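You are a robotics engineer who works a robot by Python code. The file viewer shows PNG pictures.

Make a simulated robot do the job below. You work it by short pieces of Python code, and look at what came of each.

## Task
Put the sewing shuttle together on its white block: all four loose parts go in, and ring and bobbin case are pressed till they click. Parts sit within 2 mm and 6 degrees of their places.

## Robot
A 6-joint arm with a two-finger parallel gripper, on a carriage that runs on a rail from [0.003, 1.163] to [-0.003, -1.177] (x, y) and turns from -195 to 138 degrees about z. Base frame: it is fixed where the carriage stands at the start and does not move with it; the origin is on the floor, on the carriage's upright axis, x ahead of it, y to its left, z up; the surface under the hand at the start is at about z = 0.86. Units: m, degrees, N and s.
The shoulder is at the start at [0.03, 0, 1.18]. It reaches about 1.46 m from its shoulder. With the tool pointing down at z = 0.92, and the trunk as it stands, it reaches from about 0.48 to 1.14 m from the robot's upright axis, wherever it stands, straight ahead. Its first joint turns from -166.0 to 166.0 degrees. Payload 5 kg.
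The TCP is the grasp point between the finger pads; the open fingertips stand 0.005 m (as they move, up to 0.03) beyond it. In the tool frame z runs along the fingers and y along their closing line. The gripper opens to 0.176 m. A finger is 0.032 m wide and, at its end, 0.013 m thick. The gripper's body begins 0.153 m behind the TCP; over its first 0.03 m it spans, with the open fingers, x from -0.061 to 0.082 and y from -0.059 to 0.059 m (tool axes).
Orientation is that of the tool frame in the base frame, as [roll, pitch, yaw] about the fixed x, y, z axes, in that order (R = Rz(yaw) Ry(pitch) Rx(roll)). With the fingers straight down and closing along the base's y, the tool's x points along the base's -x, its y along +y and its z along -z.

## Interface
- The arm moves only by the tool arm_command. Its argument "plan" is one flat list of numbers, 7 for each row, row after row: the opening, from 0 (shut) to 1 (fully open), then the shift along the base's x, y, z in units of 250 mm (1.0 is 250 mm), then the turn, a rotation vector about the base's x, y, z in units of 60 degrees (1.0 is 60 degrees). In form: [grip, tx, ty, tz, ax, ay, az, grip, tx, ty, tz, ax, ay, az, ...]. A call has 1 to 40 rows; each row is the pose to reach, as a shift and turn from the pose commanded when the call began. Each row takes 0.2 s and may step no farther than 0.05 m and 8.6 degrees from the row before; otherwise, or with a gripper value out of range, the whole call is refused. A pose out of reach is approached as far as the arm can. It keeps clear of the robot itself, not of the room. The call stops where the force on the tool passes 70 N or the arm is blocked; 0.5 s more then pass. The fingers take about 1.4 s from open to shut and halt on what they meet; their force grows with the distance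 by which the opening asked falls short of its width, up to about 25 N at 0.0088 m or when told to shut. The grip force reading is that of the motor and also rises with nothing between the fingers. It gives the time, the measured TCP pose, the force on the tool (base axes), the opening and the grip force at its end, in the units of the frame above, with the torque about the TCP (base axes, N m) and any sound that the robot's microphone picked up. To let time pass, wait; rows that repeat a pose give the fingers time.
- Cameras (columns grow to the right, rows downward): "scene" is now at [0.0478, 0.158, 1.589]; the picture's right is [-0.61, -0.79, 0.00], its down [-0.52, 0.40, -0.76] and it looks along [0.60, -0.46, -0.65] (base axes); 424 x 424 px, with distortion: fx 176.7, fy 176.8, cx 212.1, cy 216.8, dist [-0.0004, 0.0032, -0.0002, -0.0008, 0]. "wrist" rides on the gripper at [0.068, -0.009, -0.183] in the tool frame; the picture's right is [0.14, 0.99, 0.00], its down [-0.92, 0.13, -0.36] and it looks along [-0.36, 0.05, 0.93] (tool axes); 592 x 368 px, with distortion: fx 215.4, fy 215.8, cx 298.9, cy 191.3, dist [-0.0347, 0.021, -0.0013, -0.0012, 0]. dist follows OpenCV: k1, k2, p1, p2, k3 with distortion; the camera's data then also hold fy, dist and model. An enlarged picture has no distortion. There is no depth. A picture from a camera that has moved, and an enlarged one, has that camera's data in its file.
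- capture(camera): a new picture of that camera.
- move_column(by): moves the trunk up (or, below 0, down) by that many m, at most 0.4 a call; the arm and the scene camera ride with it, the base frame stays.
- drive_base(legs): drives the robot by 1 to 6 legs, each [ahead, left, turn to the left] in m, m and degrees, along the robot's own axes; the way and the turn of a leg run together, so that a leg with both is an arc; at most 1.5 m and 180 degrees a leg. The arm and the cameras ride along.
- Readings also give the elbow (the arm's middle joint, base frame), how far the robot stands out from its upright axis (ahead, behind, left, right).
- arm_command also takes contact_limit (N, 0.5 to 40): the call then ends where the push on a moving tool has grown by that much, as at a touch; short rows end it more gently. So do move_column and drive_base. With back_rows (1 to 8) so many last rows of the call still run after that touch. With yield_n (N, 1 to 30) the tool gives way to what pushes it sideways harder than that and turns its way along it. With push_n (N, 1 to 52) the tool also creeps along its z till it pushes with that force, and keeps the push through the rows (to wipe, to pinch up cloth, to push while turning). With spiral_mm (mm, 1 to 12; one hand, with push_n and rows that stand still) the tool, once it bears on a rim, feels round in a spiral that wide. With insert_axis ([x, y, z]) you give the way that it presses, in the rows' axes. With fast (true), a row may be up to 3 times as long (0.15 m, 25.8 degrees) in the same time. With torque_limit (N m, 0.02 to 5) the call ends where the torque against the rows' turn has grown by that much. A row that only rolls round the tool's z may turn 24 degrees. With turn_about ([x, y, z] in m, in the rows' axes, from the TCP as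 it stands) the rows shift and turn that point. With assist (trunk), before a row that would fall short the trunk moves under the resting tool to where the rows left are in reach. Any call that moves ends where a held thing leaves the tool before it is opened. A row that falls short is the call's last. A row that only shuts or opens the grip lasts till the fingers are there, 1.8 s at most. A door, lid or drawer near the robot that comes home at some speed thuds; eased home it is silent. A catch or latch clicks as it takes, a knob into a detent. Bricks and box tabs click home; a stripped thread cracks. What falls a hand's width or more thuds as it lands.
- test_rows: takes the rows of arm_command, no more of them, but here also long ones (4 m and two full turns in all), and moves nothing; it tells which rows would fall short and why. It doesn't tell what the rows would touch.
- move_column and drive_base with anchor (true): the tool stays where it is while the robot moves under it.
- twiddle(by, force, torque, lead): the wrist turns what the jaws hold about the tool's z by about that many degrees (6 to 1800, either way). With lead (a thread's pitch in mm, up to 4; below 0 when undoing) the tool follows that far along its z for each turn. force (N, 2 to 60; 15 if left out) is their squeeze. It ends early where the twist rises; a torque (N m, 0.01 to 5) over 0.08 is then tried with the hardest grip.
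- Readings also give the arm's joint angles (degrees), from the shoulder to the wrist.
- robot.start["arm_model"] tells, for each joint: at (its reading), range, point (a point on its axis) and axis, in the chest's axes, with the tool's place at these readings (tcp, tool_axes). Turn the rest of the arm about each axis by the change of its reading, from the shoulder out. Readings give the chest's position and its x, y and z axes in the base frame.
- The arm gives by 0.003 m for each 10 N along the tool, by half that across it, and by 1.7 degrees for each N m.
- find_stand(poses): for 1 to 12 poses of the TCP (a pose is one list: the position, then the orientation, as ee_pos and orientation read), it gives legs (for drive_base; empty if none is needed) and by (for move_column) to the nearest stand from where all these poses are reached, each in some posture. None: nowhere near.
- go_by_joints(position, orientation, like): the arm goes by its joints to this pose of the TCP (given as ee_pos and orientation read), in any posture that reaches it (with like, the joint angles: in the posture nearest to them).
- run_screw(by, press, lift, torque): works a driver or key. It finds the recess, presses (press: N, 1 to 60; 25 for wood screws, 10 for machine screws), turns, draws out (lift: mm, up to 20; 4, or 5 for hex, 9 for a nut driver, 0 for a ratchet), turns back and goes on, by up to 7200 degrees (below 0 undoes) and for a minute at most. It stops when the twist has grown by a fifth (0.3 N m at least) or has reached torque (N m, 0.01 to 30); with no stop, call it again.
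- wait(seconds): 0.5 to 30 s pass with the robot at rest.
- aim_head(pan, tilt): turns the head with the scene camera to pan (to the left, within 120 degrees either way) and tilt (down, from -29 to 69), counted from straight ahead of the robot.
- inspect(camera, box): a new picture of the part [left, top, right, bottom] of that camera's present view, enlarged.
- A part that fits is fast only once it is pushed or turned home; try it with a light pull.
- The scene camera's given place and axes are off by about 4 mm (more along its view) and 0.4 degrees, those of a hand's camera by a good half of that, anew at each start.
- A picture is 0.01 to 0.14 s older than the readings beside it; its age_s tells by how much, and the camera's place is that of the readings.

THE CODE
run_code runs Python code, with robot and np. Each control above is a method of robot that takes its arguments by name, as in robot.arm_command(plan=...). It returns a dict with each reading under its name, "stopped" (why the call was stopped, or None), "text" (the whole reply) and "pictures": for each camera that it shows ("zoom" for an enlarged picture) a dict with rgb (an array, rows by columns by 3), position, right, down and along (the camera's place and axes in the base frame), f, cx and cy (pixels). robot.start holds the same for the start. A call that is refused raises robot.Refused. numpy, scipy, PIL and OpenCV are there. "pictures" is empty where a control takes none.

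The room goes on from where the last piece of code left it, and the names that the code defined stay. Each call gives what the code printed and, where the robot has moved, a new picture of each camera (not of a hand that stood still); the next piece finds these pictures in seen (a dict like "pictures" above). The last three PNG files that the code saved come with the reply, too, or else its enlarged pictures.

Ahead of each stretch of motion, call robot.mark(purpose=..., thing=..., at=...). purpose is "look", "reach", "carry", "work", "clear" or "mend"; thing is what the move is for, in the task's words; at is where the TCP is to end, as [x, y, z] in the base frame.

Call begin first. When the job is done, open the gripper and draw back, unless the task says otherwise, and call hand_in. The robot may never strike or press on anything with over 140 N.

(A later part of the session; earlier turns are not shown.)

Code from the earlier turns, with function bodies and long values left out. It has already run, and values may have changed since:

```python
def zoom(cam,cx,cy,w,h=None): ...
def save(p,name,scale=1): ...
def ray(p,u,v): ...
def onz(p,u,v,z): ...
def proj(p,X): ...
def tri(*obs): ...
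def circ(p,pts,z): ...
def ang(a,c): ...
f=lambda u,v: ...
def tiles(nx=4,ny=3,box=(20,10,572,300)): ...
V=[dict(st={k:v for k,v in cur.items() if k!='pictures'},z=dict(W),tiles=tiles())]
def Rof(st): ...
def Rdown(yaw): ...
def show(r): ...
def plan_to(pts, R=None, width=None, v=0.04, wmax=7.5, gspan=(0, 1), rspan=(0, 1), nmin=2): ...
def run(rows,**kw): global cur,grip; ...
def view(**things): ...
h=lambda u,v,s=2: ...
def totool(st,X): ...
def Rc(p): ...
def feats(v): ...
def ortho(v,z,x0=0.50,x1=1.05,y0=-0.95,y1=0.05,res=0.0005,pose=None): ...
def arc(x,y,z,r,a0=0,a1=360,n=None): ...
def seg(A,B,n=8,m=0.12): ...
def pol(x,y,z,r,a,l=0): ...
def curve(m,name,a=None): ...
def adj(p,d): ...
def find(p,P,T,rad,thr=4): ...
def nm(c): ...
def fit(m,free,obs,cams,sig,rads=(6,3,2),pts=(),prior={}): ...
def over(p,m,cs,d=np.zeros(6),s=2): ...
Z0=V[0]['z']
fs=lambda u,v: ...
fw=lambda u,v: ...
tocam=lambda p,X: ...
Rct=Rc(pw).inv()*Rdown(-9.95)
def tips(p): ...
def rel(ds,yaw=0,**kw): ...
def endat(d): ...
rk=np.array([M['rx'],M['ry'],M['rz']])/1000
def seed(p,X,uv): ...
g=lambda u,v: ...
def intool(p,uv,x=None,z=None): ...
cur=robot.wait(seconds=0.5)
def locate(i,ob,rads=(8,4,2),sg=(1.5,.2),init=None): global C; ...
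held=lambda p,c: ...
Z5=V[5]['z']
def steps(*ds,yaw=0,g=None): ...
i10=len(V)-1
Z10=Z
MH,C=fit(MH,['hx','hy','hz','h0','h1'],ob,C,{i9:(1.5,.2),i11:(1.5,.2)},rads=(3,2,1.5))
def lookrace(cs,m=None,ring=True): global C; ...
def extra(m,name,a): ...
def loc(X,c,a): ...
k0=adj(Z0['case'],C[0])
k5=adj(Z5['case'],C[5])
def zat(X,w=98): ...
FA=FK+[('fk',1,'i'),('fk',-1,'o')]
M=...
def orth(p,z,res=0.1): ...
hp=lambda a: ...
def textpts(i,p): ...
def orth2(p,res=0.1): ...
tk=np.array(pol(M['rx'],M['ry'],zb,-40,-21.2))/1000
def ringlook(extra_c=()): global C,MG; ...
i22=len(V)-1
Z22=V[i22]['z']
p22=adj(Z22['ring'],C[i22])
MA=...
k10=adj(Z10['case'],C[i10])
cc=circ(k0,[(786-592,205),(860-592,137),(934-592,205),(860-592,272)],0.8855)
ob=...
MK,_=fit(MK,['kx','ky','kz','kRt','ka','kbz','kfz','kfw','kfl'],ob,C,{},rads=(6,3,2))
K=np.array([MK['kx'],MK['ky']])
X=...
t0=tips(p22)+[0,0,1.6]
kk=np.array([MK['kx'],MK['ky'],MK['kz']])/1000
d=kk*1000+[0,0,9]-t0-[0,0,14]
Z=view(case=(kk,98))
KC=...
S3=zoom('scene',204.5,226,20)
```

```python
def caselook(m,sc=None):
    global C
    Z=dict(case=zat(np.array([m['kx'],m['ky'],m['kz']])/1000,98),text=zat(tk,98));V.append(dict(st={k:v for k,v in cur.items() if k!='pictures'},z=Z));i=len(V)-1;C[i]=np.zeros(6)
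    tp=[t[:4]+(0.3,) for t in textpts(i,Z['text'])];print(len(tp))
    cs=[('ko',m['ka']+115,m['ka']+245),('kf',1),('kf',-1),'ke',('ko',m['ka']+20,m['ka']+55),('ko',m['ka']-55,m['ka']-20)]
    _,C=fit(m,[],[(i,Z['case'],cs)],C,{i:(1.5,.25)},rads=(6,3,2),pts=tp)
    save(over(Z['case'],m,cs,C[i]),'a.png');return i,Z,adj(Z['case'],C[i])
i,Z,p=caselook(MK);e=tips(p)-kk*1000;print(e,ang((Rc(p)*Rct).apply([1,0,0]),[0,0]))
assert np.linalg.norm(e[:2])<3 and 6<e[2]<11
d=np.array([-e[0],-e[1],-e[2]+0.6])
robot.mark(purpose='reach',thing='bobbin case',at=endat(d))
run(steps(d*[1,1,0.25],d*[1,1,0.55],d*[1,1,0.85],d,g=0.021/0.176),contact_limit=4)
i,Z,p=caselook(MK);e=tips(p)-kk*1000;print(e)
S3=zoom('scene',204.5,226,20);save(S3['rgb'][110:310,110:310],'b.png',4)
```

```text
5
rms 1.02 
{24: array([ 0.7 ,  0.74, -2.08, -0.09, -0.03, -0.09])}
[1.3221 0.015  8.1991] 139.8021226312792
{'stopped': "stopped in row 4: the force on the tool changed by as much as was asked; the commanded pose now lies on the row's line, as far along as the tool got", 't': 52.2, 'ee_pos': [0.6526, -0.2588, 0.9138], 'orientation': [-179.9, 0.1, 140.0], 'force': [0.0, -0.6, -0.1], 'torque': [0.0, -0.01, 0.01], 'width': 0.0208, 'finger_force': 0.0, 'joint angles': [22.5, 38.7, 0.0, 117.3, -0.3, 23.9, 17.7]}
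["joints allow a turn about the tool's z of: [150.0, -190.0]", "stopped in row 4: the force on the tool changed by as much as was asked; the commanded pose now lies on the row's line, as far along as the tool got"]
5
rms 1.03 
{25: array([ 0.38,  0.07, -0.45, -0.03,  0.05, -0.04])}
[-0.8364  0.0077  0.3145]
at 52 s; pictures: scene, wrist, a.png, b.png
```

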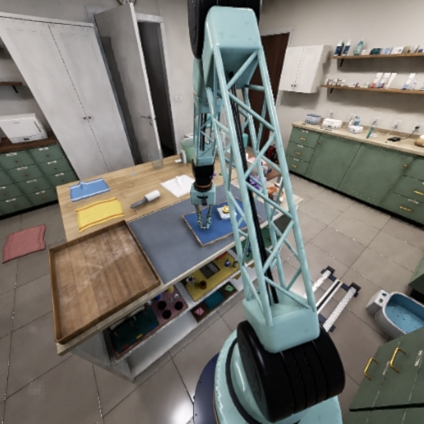

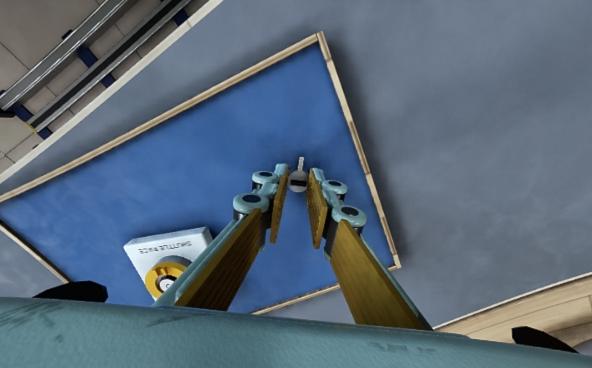

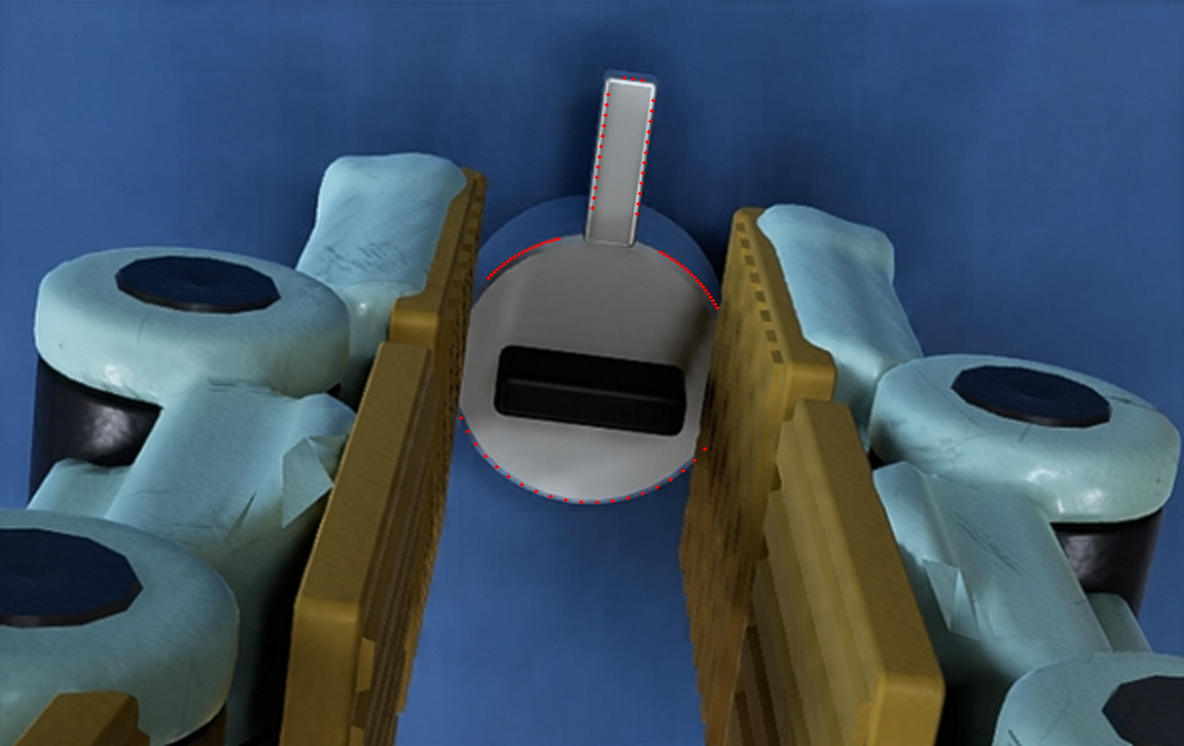

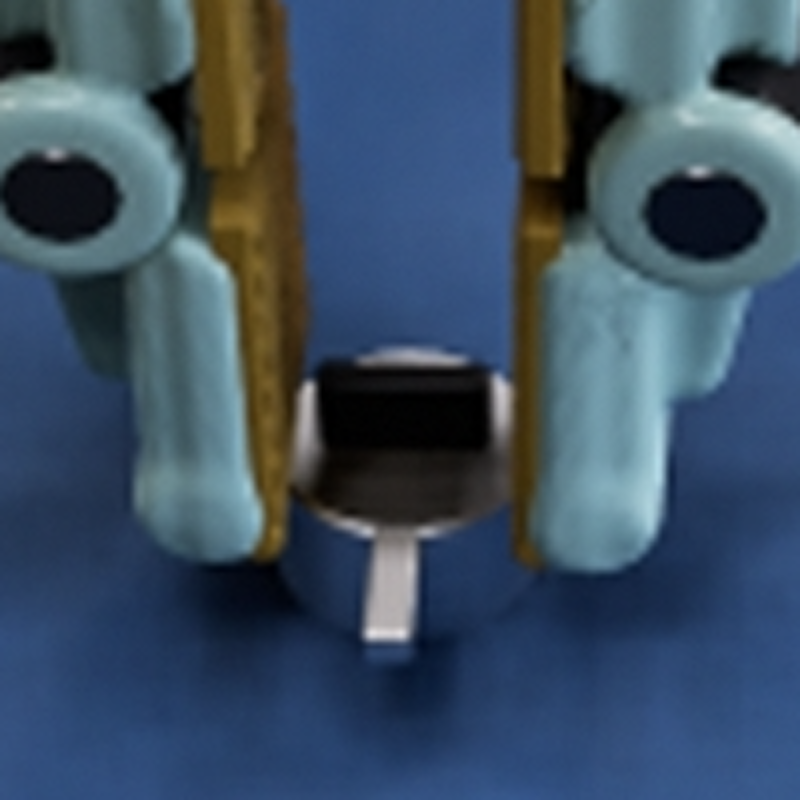

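```python
run(steps([0,0,0],g=0))
Zk=dict(case=zat(kk,98),text=zat(tk,98));V.append(dict(st={k:v for k,v in cur.items() if k!='pictures'},z=Zk));ik=len(V)-1
pk=dict(Zk['case']);pk.update({k:p[k] for k in('position','right','down','along')})
print(Zk['case']['position'],Z['case']['position'])
def kcs(m): return [('ko',m['ka']+140,m['ka']+220),('kf',1),('kf',-1),'ke',('ko',m['ka']+14,m['ka']+36),('ko',m['ka']-36,m['ka']-14),('kb',m['ka']+14,m['ka']+36),('kb',m['ka']-36,m['ka']-14)]
C['k']=np.zeros(6)
mk,_=fit(MK,['kx','ky','ka','kfw','kfl'],[('k',pk,kcs(MK))],C,{},rads=(5,3,2))
save(over(pk,mk,kcs(mk),s=3)[50:900,500:1300],'a.png')
S3=zoom('scene',204.5,226,20);save(over(S3,mk,['kt',('kf',1),('kf',-1),'ke',('kb',90,190)],C['s'],4)[440:1240,440:1240],'b.png')
```

```text
{'stopped': None, 't': 52.9, 'ee_pos': [0.6523, -0.2574, 0.9132], 'orientation': [-179.9, 0.2, 140.0], 'force': [0.0, -0.3, 1.1], 'torque': [-0.03, -0.02, -0.02], 'width': 0.0158, 'finger_force': 24.2, 'joint angles': [22.5, 38.7, 0.0, 117.4, -0.3, 23.7, 17.8]}
['mean force: [0.5, -0.3, 1.0]', "joints allow a turn about the tool's z of: [150.0, -190.0]"]
[ 0.5961 -0.2213  1.0968] [ 0.597  -0.2219  1.0975]
rms 0.61 kx=657.53±0.01 ky=-261.60±0.02 ka=140.40±0.07 kfw=2.09±0.02 kfl=25.74±0.04
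{}
at 53 s; pictures: scene, wrist, a.png, b.png
```

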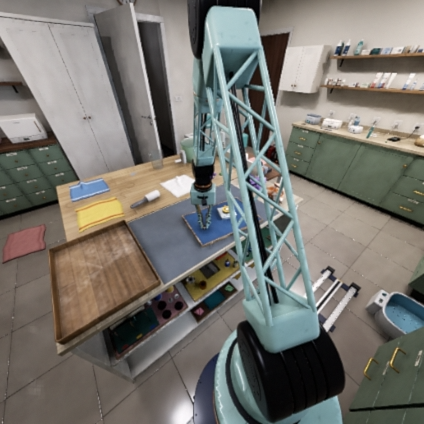

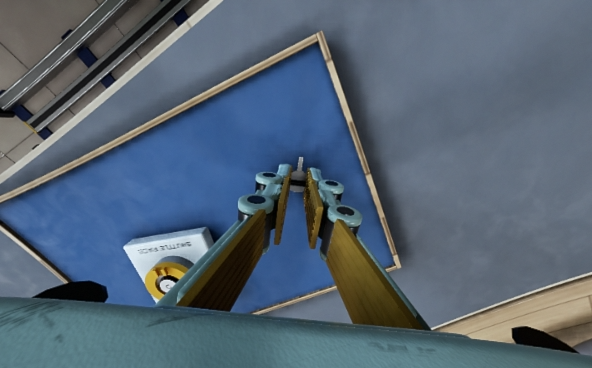

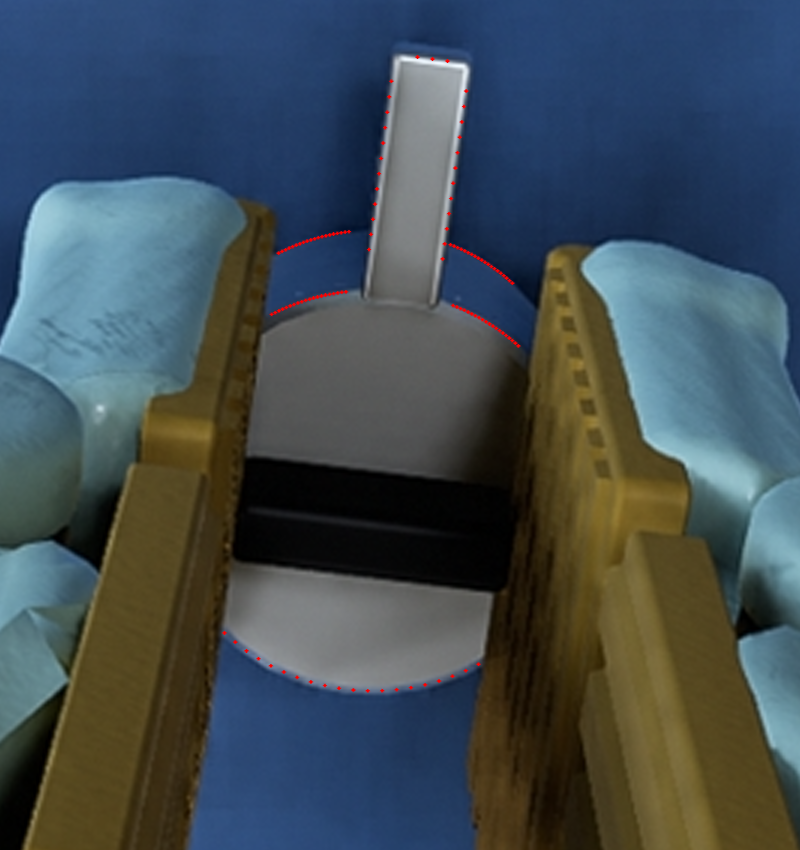

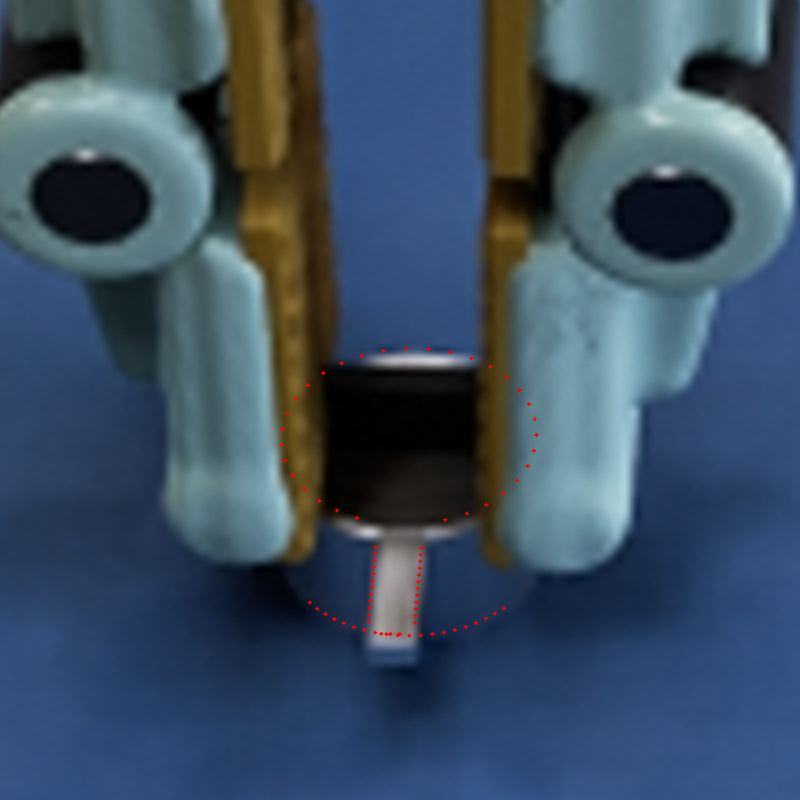

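```python
Kc=tocam(pk,np.array([mk['kx'],mk['ky'],mk['kz']])/1000);Kd=Rc(pk).inv().apply(pol(0,0,0,1,mk['ka']))
aim=np.array([M['rx']-0.2,M['ry']-0.45])
d=np.r_[aim,908.3+13.9+3.5]-held(pk,Kc);print(d)
robot.mark(purpose='carry',thing='bobbin case',at=endat(d-[0,0,15]))
run(rel([[0,0,d[2]+18],[d[0],d[1],d[2]+25],d],yaw=159.0-mk['ka'],v=0.03,rspan=(0.2,0.85)))
def klook():
    global C,MC
    Z=dict(case=zat(rk+[0,0,0.018],110),text=zat(tk,130),sc=zoom('scene',227,210,20));V.append(dict(st={k:v for k,v in cur.items() if k!='pictures'},z=Z));i=len(V)-1;C[i]=np.zeros(6)
    tp=textpts(i,Z['text']);_,C=fit(M,[],[],C,{i:(1.5,.25)},rads=(1,),pts=tp);tp=textpts(i,Z['text'])
    gc=[('go',95,140),('go',178,220),('go',-8,-3),'pin']
    _,C=fit(mk,[],[(i,Z['case'],gc),(i,Z['text'],gc[:2])],C,{i:(1.5,.25)},rads=(3,2),pts=tp)
    p=adj(Z['case'],C[i]);m=dict(mk);m['kx'],m['ky'],m['kz']=held(p,Kc);m['ka']=ang(Rc(p).apply(Kd),[0,0])
    m,_=fit(m,['kx','ky','ka'],[(i,Z['case'],kcs(m)[:6])],C,{},rads=(2,1.5))
    g=np.array([m['kx'],m['ky'],m['kz']]);MC=m;e=g-np.r_[aim,910.2]
    print(len(tp),'case off',e,'angle',m['ka'],'slip',g-held(p,Kc))
    save(over(Z['case'],m,gc+kcs(m),C[i]),'a.png');save(over(Z['sc'],m,[('go',60,230),'kt',('kf',1),('kf',-1),'ke',('kb',80,210)],C['s'],4)[320:1280,400:1360],'b.png')
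    return e
e=klook()
```

```text
[  21.7458 -189.6423   41.3382]
{'stopped': None, 't': 55.8, 'ee_pos': [0.6743, -0.4481, 0.9551], 'orientation': [180.0, -0.1, 158.6], 'force': [-0.3, -0.3, 0.1], 'torque': [0.0, 0.02, -0.01], 'width': 0.0158, 'finger_force': 24.8, 'joint angles': [34.9, 41.6, 0.0, 101.0, 0.2, 37.5, -13.6]}
["joints allow a turn about the tool's z of: [180.0, -160.0]"]
rms 0.3 
{27: array([ 0.05, -0.27, -0.75,  0.05, -0.03,  0.09])}
rms 0.49 
{27: array([-0.06, -1.38, -0.89,  0.3 , -0.05,  0.11])}
rms 0.86 kx=678.93±0.02 ky=-451.43±0.03 ka=159.11±0.12
{}
5 case off [-0.3433 -0.1826 16.2795] angle 159.10585183017736 slip [ 0.0012 -0.0579  0.    ]
at 56 s; pictures: scene, wrist, a.png, b.png
```

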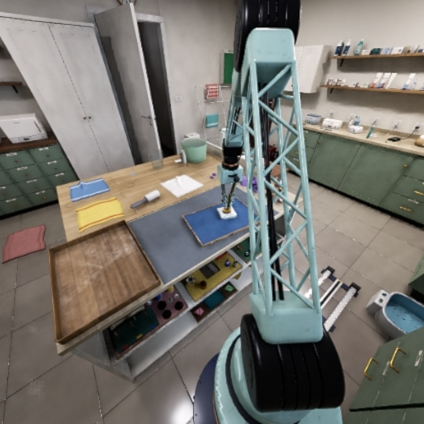

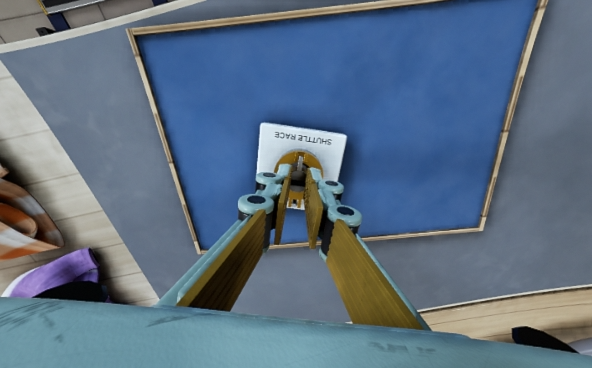

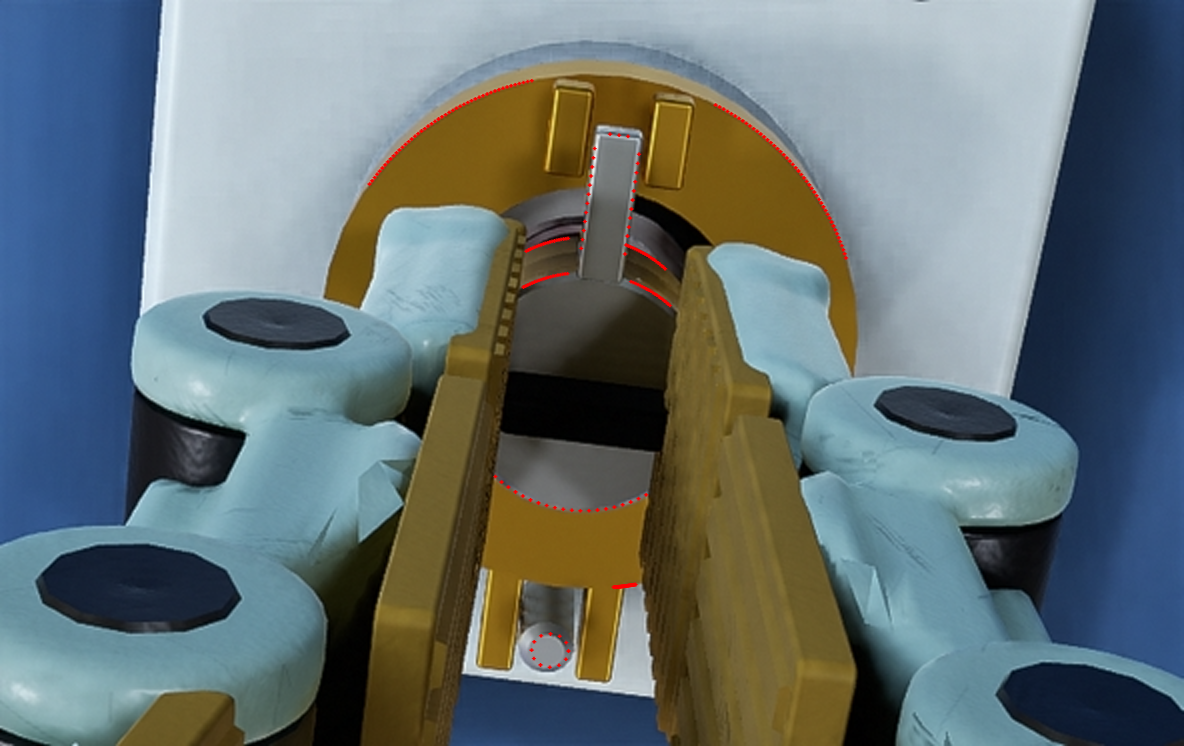

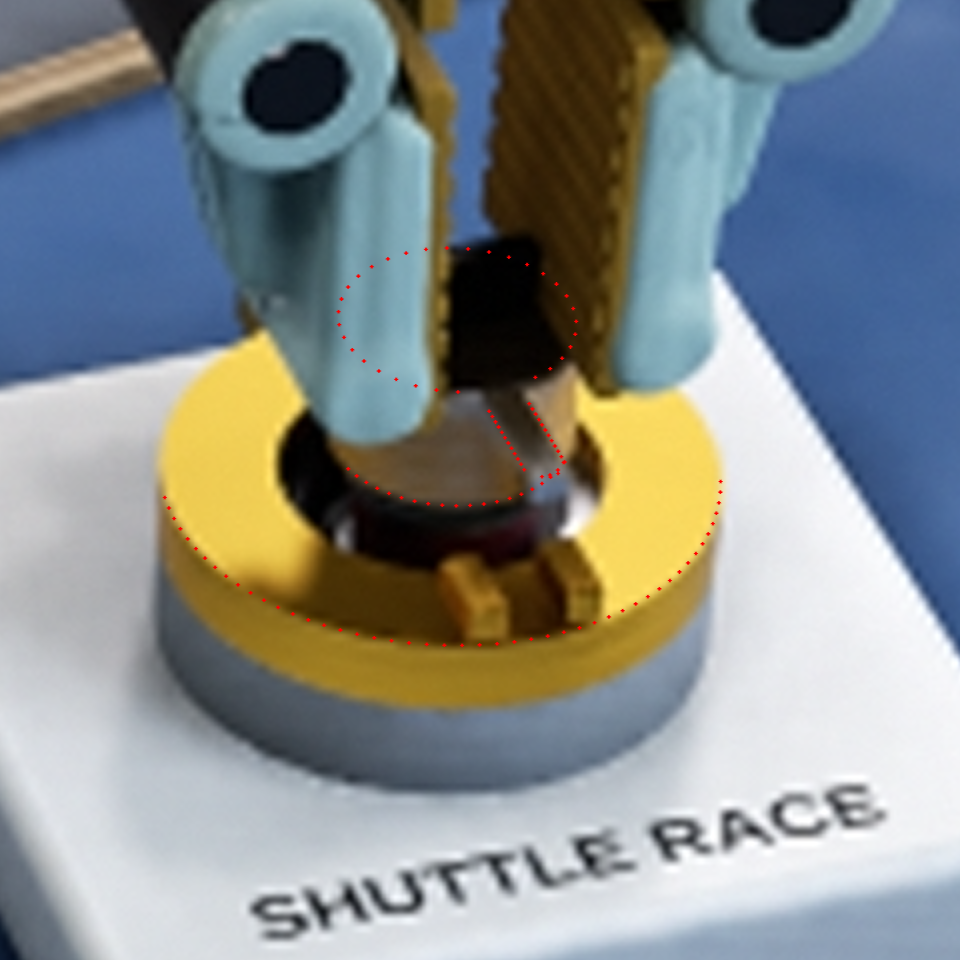

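```python
run(steps(*[[0.3,0.1,z] for z in [-1,-2,-3,-3.7]]),contact_limit=4)
e=klook()
```

```text
{'stopped': None, 't': 57.1, 'ee_pos': [0.6746, -0.4485, 0.952], 'orientation': [180.0, -0.1, 158.6], 'force': [0.2, 0.4, -1.2], 'torque': [-0.02, -0.01, -0.03], 'width': 0.0158, 'finger_force': 24.8, 'joint angles': [34.9, 41.9, 0.0, 101.2, 0.2, 37.1, -13.6]}
["joints allow a turn about the tool's z of: [180.0, -160.0]"]
rms 0.23 
{28: array([-0.33, -0.01, -0.63,  0.06,  0.02, -0.01])}
rms 0.5 
{28: array([-0.36, -0.79, -0.69,  0.24,  0.02,  0.01])}
rms 0.89 kx=678.84±0.02 ky=-451.49±0.04 ka=158.63±0.14
{}
5 case off [-0.4272 -0.2456 12.1843] angle 158.62594585395115 slip [-0.0037 -0.2238  0.    ]
at 57 s; pictures: scene, wrist, a.png, b.png
```

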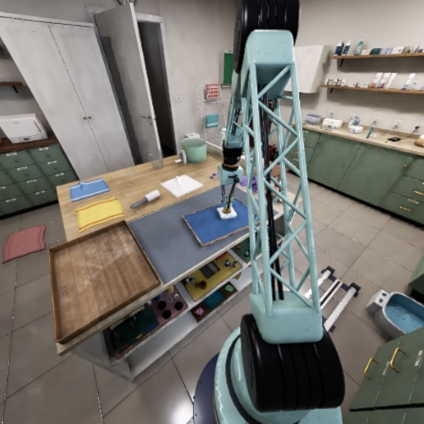

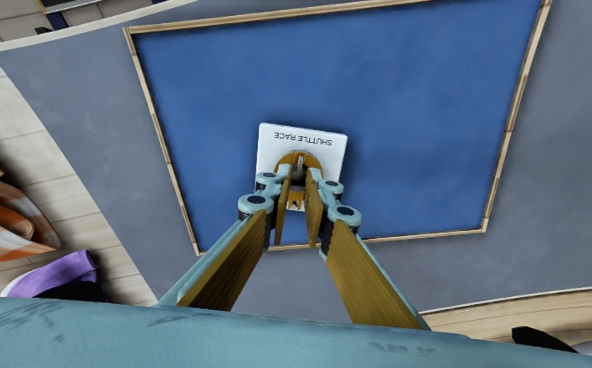

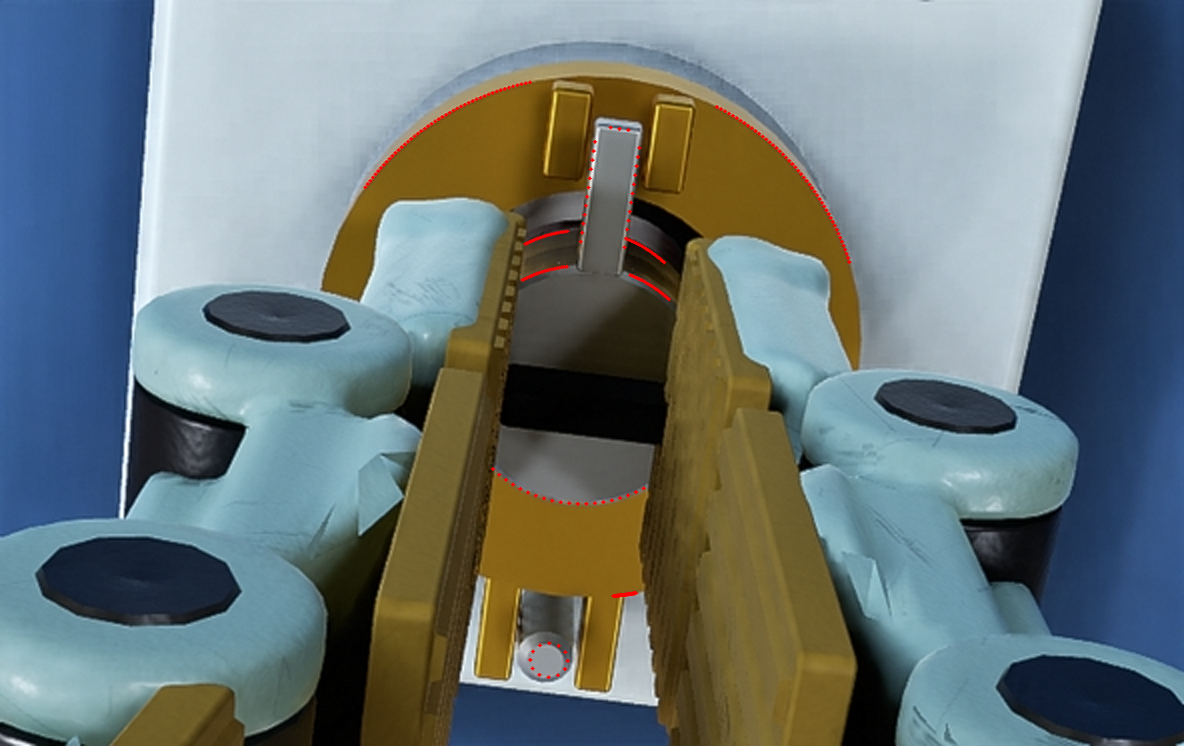

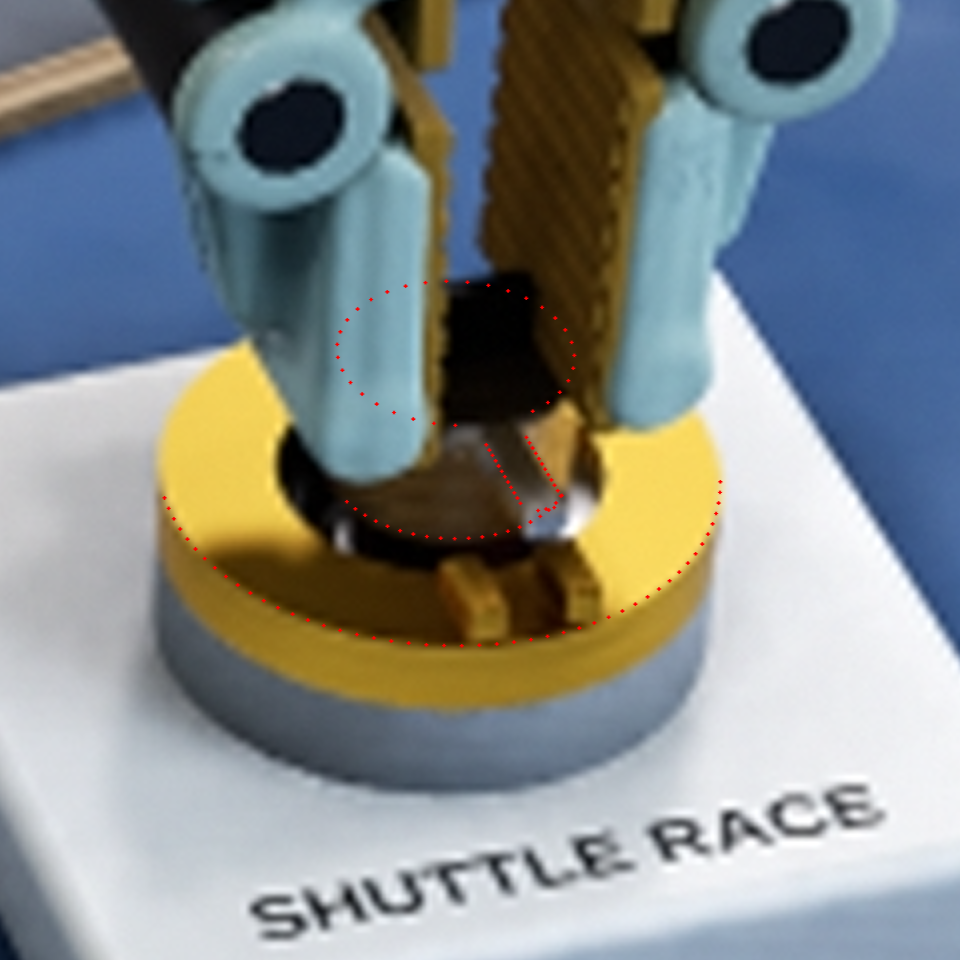

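```python
run(steps(*[[0.4,0.15,z] for z in [-0.5,-1.5,-2.8,-4,-5.2,-6.5,-8,-9.4,-10.6,-11.6]]),contact_limit=6)
e=klook()
```

```text
{'stopped': "stopped in row 10: the force on the tool changed by as much as was asked; the commanded pose now lies on the row's line, as far along as the tool got", 't': 59.7, 'ee_pos': [0.674, -0.4484, 0.9406], 'orientation': [179.9, -0.1, 158.6], 'force': [0.4, 0.7, 0.6], 'torque': [0.01, 0.01, -0.01], 'width': 0.0158, 'finger_force': 25.0, 'joint angles': [34.8, 42.6, 0.0, 101.3, 0.2, 36.3, -13.6]}
["joints allow a turn about the tool's z of: [180.0, -160.0]", 'heard: snap', "stopped in row 10: the force on the tool changed by as much as was asked; the commanded pose now lies on the row's line, as far along as the tool got"]
rms 0.27 
{29: array([-0.14, -0.43, -0.42,  0.02, -0.01,  0.08])}
rms 0.5 
{29: array([-0.56, -1.16, -0.53,  0.2 , -0.11,  0.09])}
rms 0.75 kx=679.21±0.02 ky=-450.82±0.03 ka=159.16±0.10
{}
5 case off [-0.0605  0.4293  1.3965] angle 159.163969662034 slip [-0.0175  0.0087  0.    ]
at 60 s; pictures: scene, wrist, a.png, b.png
```

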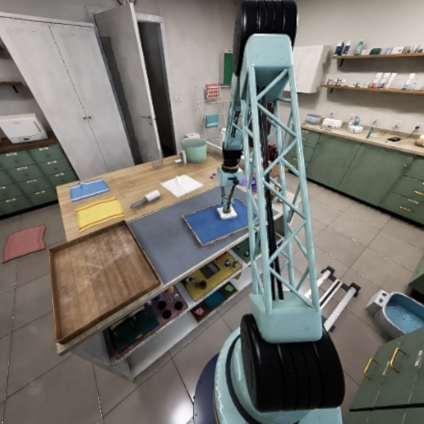

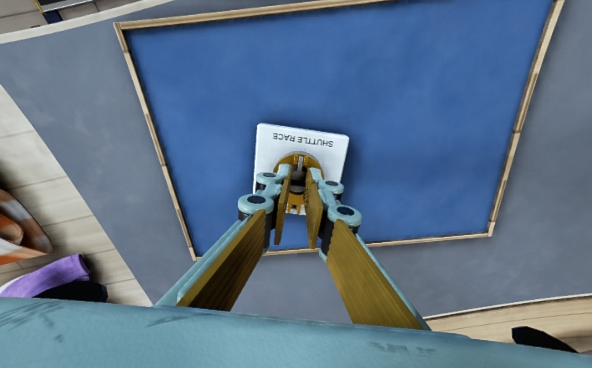

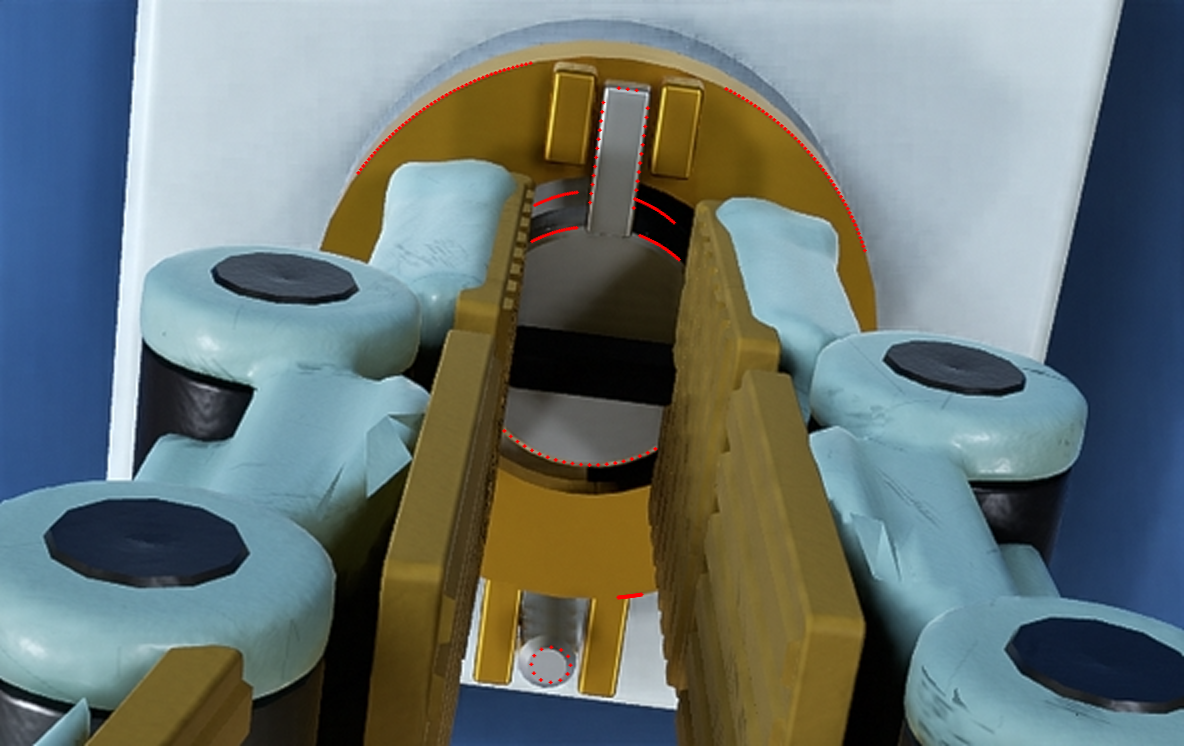

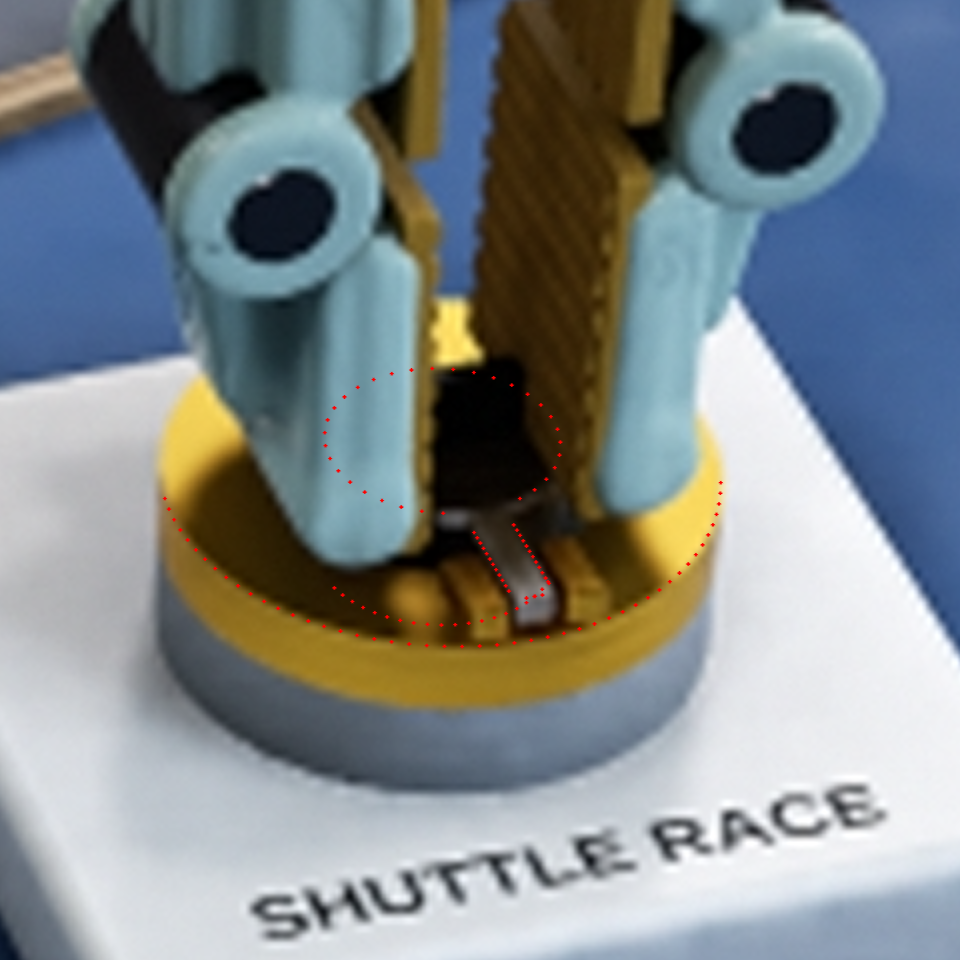

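```python
robot.mark(purpose='work',thing='bobbin case',at=endat([0,0,-0.3]))
run(steps([0,0,-1.4],[0,0,-2.6],[0,0,-3.2]),contact_limit=20)
fz=cur['force'][2];e=klook()
up=min(4.3,0.3*(fz+3.5));print(up)
run(steps([0,0,up*0.45],[0,0,up*0.8],[0,0,up]))
e=klook()
```

```text
{'stopped': None, 't': 60.6, 'ee_pos': [0.6741, -0.4483, 0.9406], 'orientation': [-179.9, -0.1, 158.6], 'force': [-1.3, -2.0, 4.9], 'torque': [-0.04, 0.11, 0.01], 'width': 0.0158, 'finger_force': 24.2, 'joint angles': [34.8, 42.6, 0.0, 101.3, 0.0, 36.2, -13.4]}
["joints allow a turn about the tool's z of: [180.0, -160.0]"]
rms 0.31 
{30: array([-0.19, -0.83, -0.45, -0.03,  0.  ,  0.09])}
rms 0.51 
{30: array([-0.23, -1.78, -0.49,  0.2 , -0.01,  0.11])}
rms 0.75 kx=679.21±0.02 ky=-450.82±0.03 ka=159.17±0.10
{}
5 case off [-0.0615  0.4243  1.4076] angle 159.17447172605728 slip [-0.0272  0.0024  0.    ]
2.52
{'stopped': None, 't': 61.4, 'ee_pos': [0.674, -0.4484, 0.9406], 'orientation': [180.0, -0.1, 158.6], 'force': [-0.3, 0.4, -3.0], 'torque': [-0.01, 0.04, 0.04], 'width': 0.0158, 'finger_force': 24.6, 'joint angles': [34.8, 42.6, 0.0, 101.3, 0.2, 36.2, -13.6]}
["joints allow a turn about the tool's z of: [180.0, -160.0]"]
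rms 0.29 
{31: array([-0.21, -0.84, -0.48, -0.04,  0.01,  0.1 ])}
rms 0.48 
{31: array([-0.05, -1.49, -0.46,  0.12,  0.05,  0.11])}
rms 0.75 kx=679.20±0.02 ky=-450.81±0.03 ka=159.17±0.10
{}
5 case off [-0.0699  0.4332  1.4349] angle 159.1723394981085 slip [-0.0267 -0.0047  0.    ]
at 61 s; pictures: scene, wrist, a.png, b.png
```

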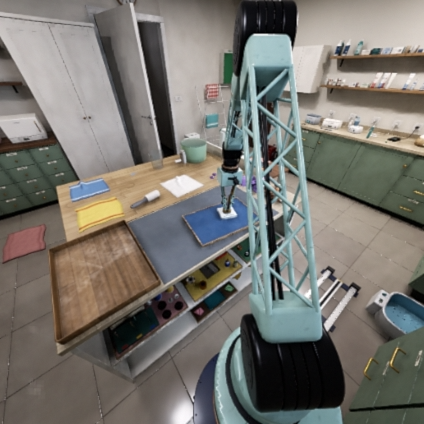

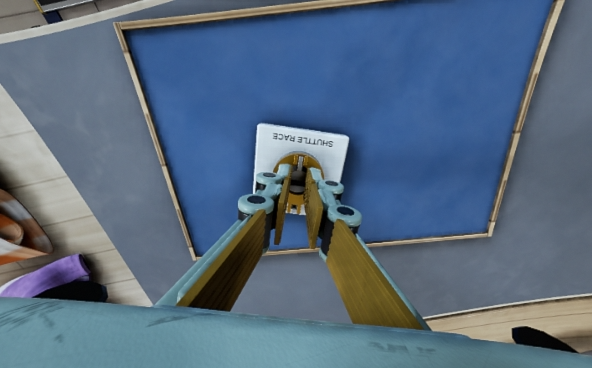

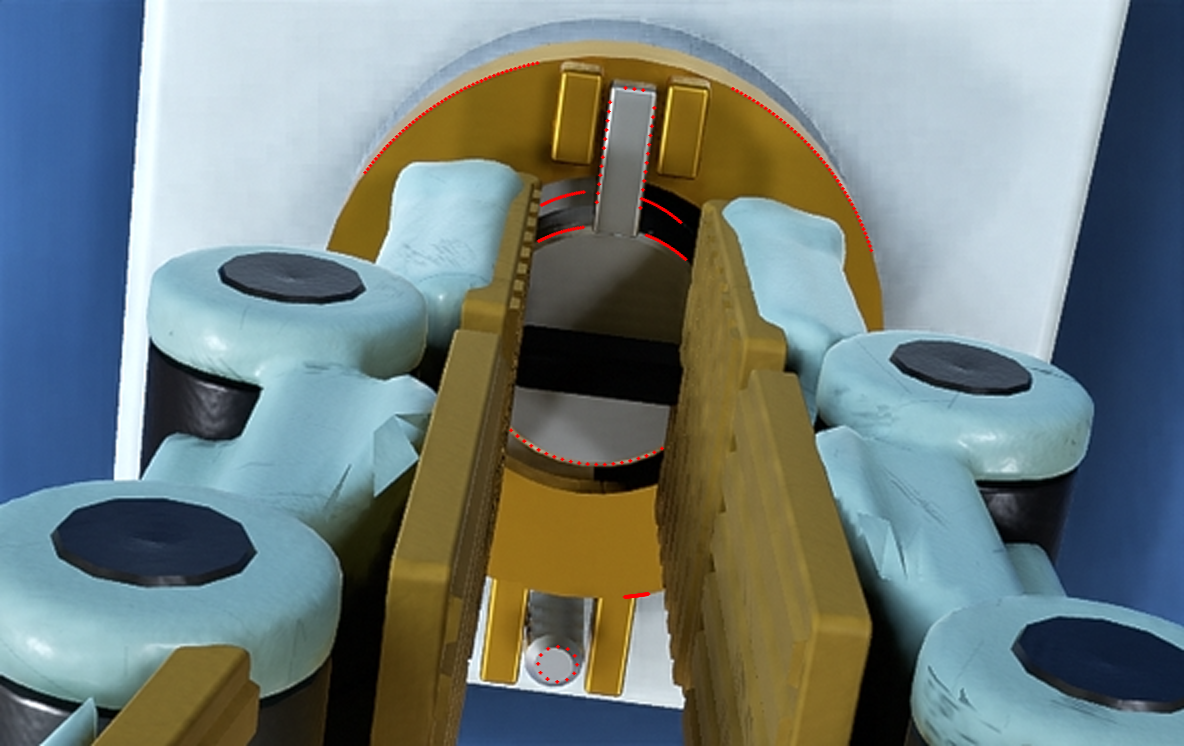

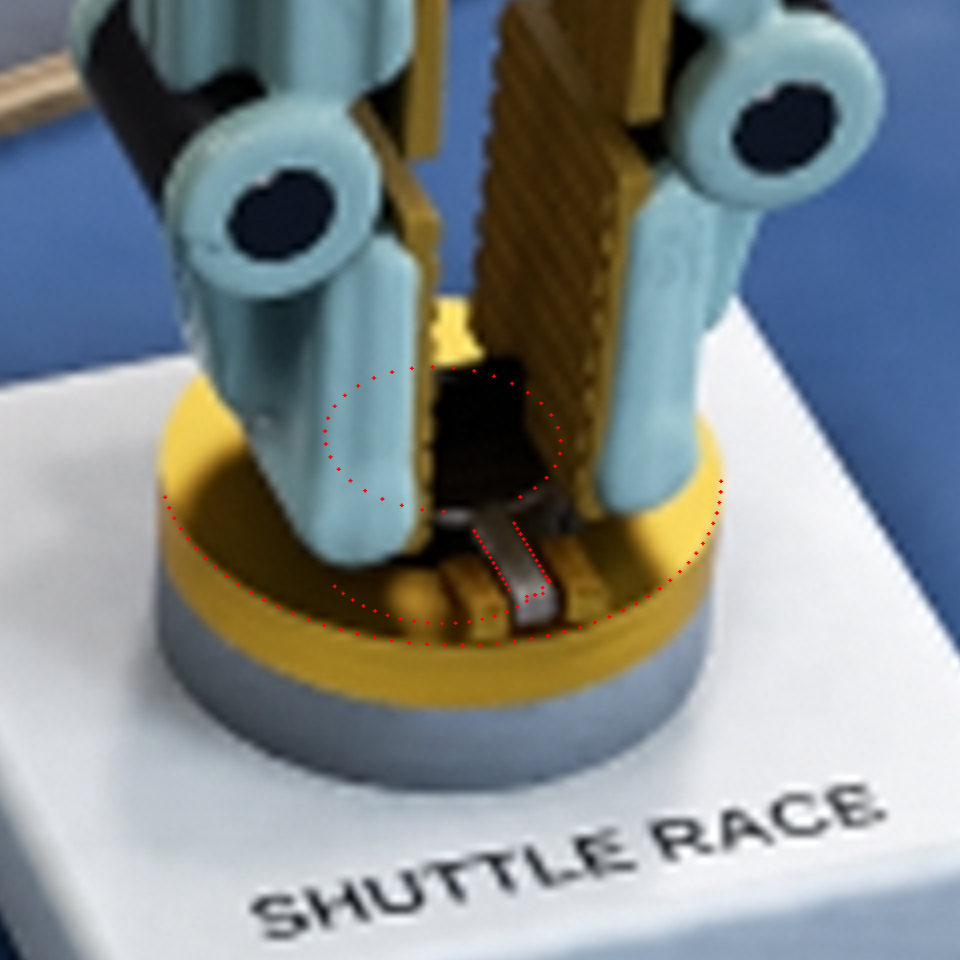

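```python
robot.mark(purpose='clear',thing='bobbin case',at=endat([-20,10,150]))
run(steps([0,0,0],g=0.024/0.176))
run(rel([[0,0,70],[-20,10,150]],width=0.11,v=0.035,gspan=(0.15,0.9)))
Z=dict(a=zat(rk+[0,0,0.006],90),text=zat(tk,98),sc=zoom('scene',227,211,20));V.append(dict(z=Z));i=len(V)-1;C[i]=np.zeros(6)
tp=textpts(i,Z['text']);_,C=fit(M,[],[],C,{i:(1.5,.25)},rads=(1,),pts=tp)
mf,C=fit(MC,['gx','gy','gz','ga','kx','ky','kz','ka'],[(i,Z['a'],['go','gi','pin','kt',('kf',1),('kf',-1),'ke']+FA),('s',Z['sc'],[('go',20,300),('kt',70,140),('kt',180,230),('kf',1),('kf',-1),'ke'])],C,{i:(1.5,.25)},rads=(3,2),pts=tp)
print('ring',mf['gx']-M['rx'],mf['gy']-M['ry'],mf['gz']-7.9-M['rz'],'case',mf['kx']-M['rx'],mf['ky']-M['ry'],mf['kz']-mf['gz'],mf['ka']-180-mf['ga'])
save(Z['a'],'a.png',2);save(Z['sc']['rgb'][90:300,105:315],'b.png',4)
```

```text
{'stopped': None, 't': 62.2, 'ee_pos': [0.675, -0.4463, 0.9418], 'orientation': [180.0, -0.1, 158.6], 'force': [-0.6, -0.6, 0.4], 'torque': [-0.03, 0.01, 0.03], 'width': 0.0239, 'finger_force': 0.1, 'joint angles': [34.8, 42.5, 0.0, 101.3, 0.1, 36.3, -13.5]}
['mean force: [-0.2, 0.06, -1.37]', "joints allow a turn about the tool's z of: [180.0, -160.0]"]
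{'stopped': None, 't': 64.1, 'ee_pos': [0.6549, -0.4393, 1.0922], 'orientation': [-179.9, 0.4, 158.6], 'force': [-0.3, 0.6, -0.4], 'torque': [-0.01, 0.01, -0.02], 'width': 0.11, 'finger_force': 0.2, 'joint angles': [35.2, 32.0, 0.0, 100.2, 0.1, 47.5, -13.9]}
["joints allow a turn about the tool's z of: [180.0, -150.0]"]
rms 0.34 
{32: array([ 0.25,  0.33, -0.1 ,  0.1 , -0.06,  0.08])}
rms 0.75 gx=679.37±0.05 gy=-450.98±0.04 gz=907.55±0.11 ga=-20.76±0.08 kx=679.42±0.08 ky=-451.66±0.07 kz=909.33±0.12 ka=157.34±0.17
{32: array([-0.42, -0.35, -0.28,  0.2 , -0.16,  0.08])}
ring -0.09711478794486084 -0.18681870434915027 -0.08548427186099161 case -0.05405113806330064 -0.8603771515795984 1.7850047756386402 -1.896663081298307
at 64 s; pictures: scene, wrist, a.png, b.png
```

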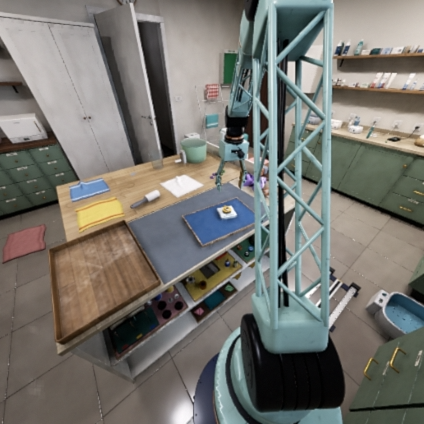

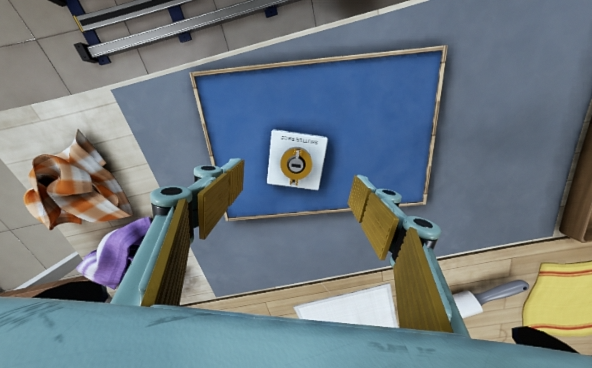

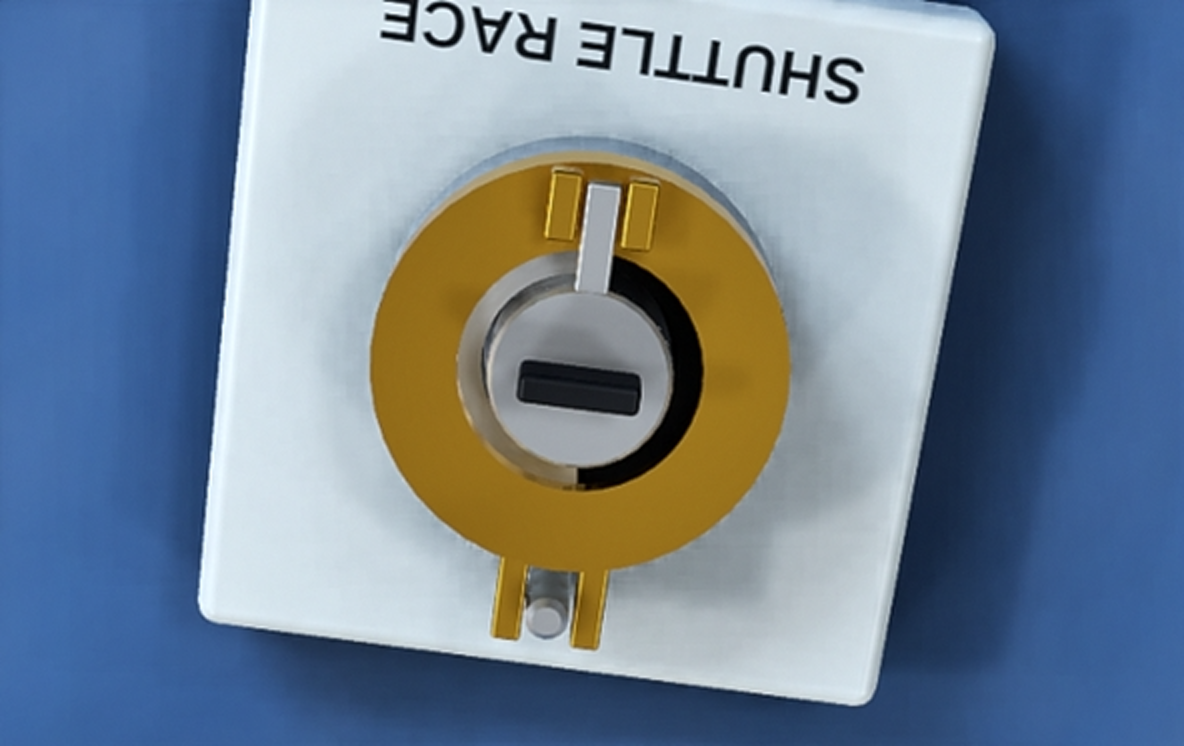

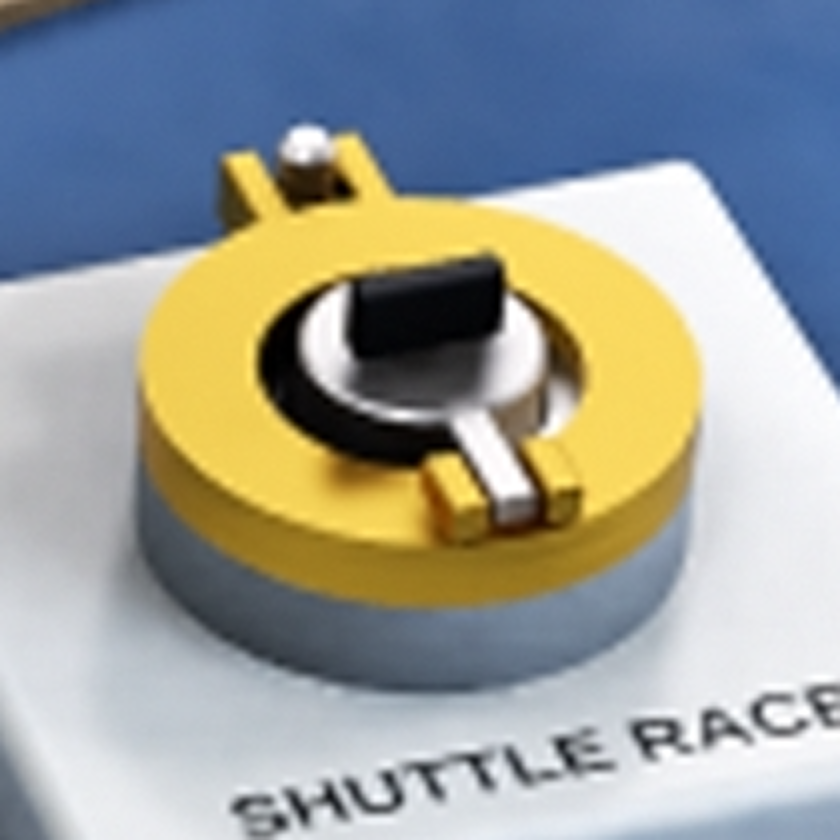

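Request:
hand_in()

```text
Handed in.
```

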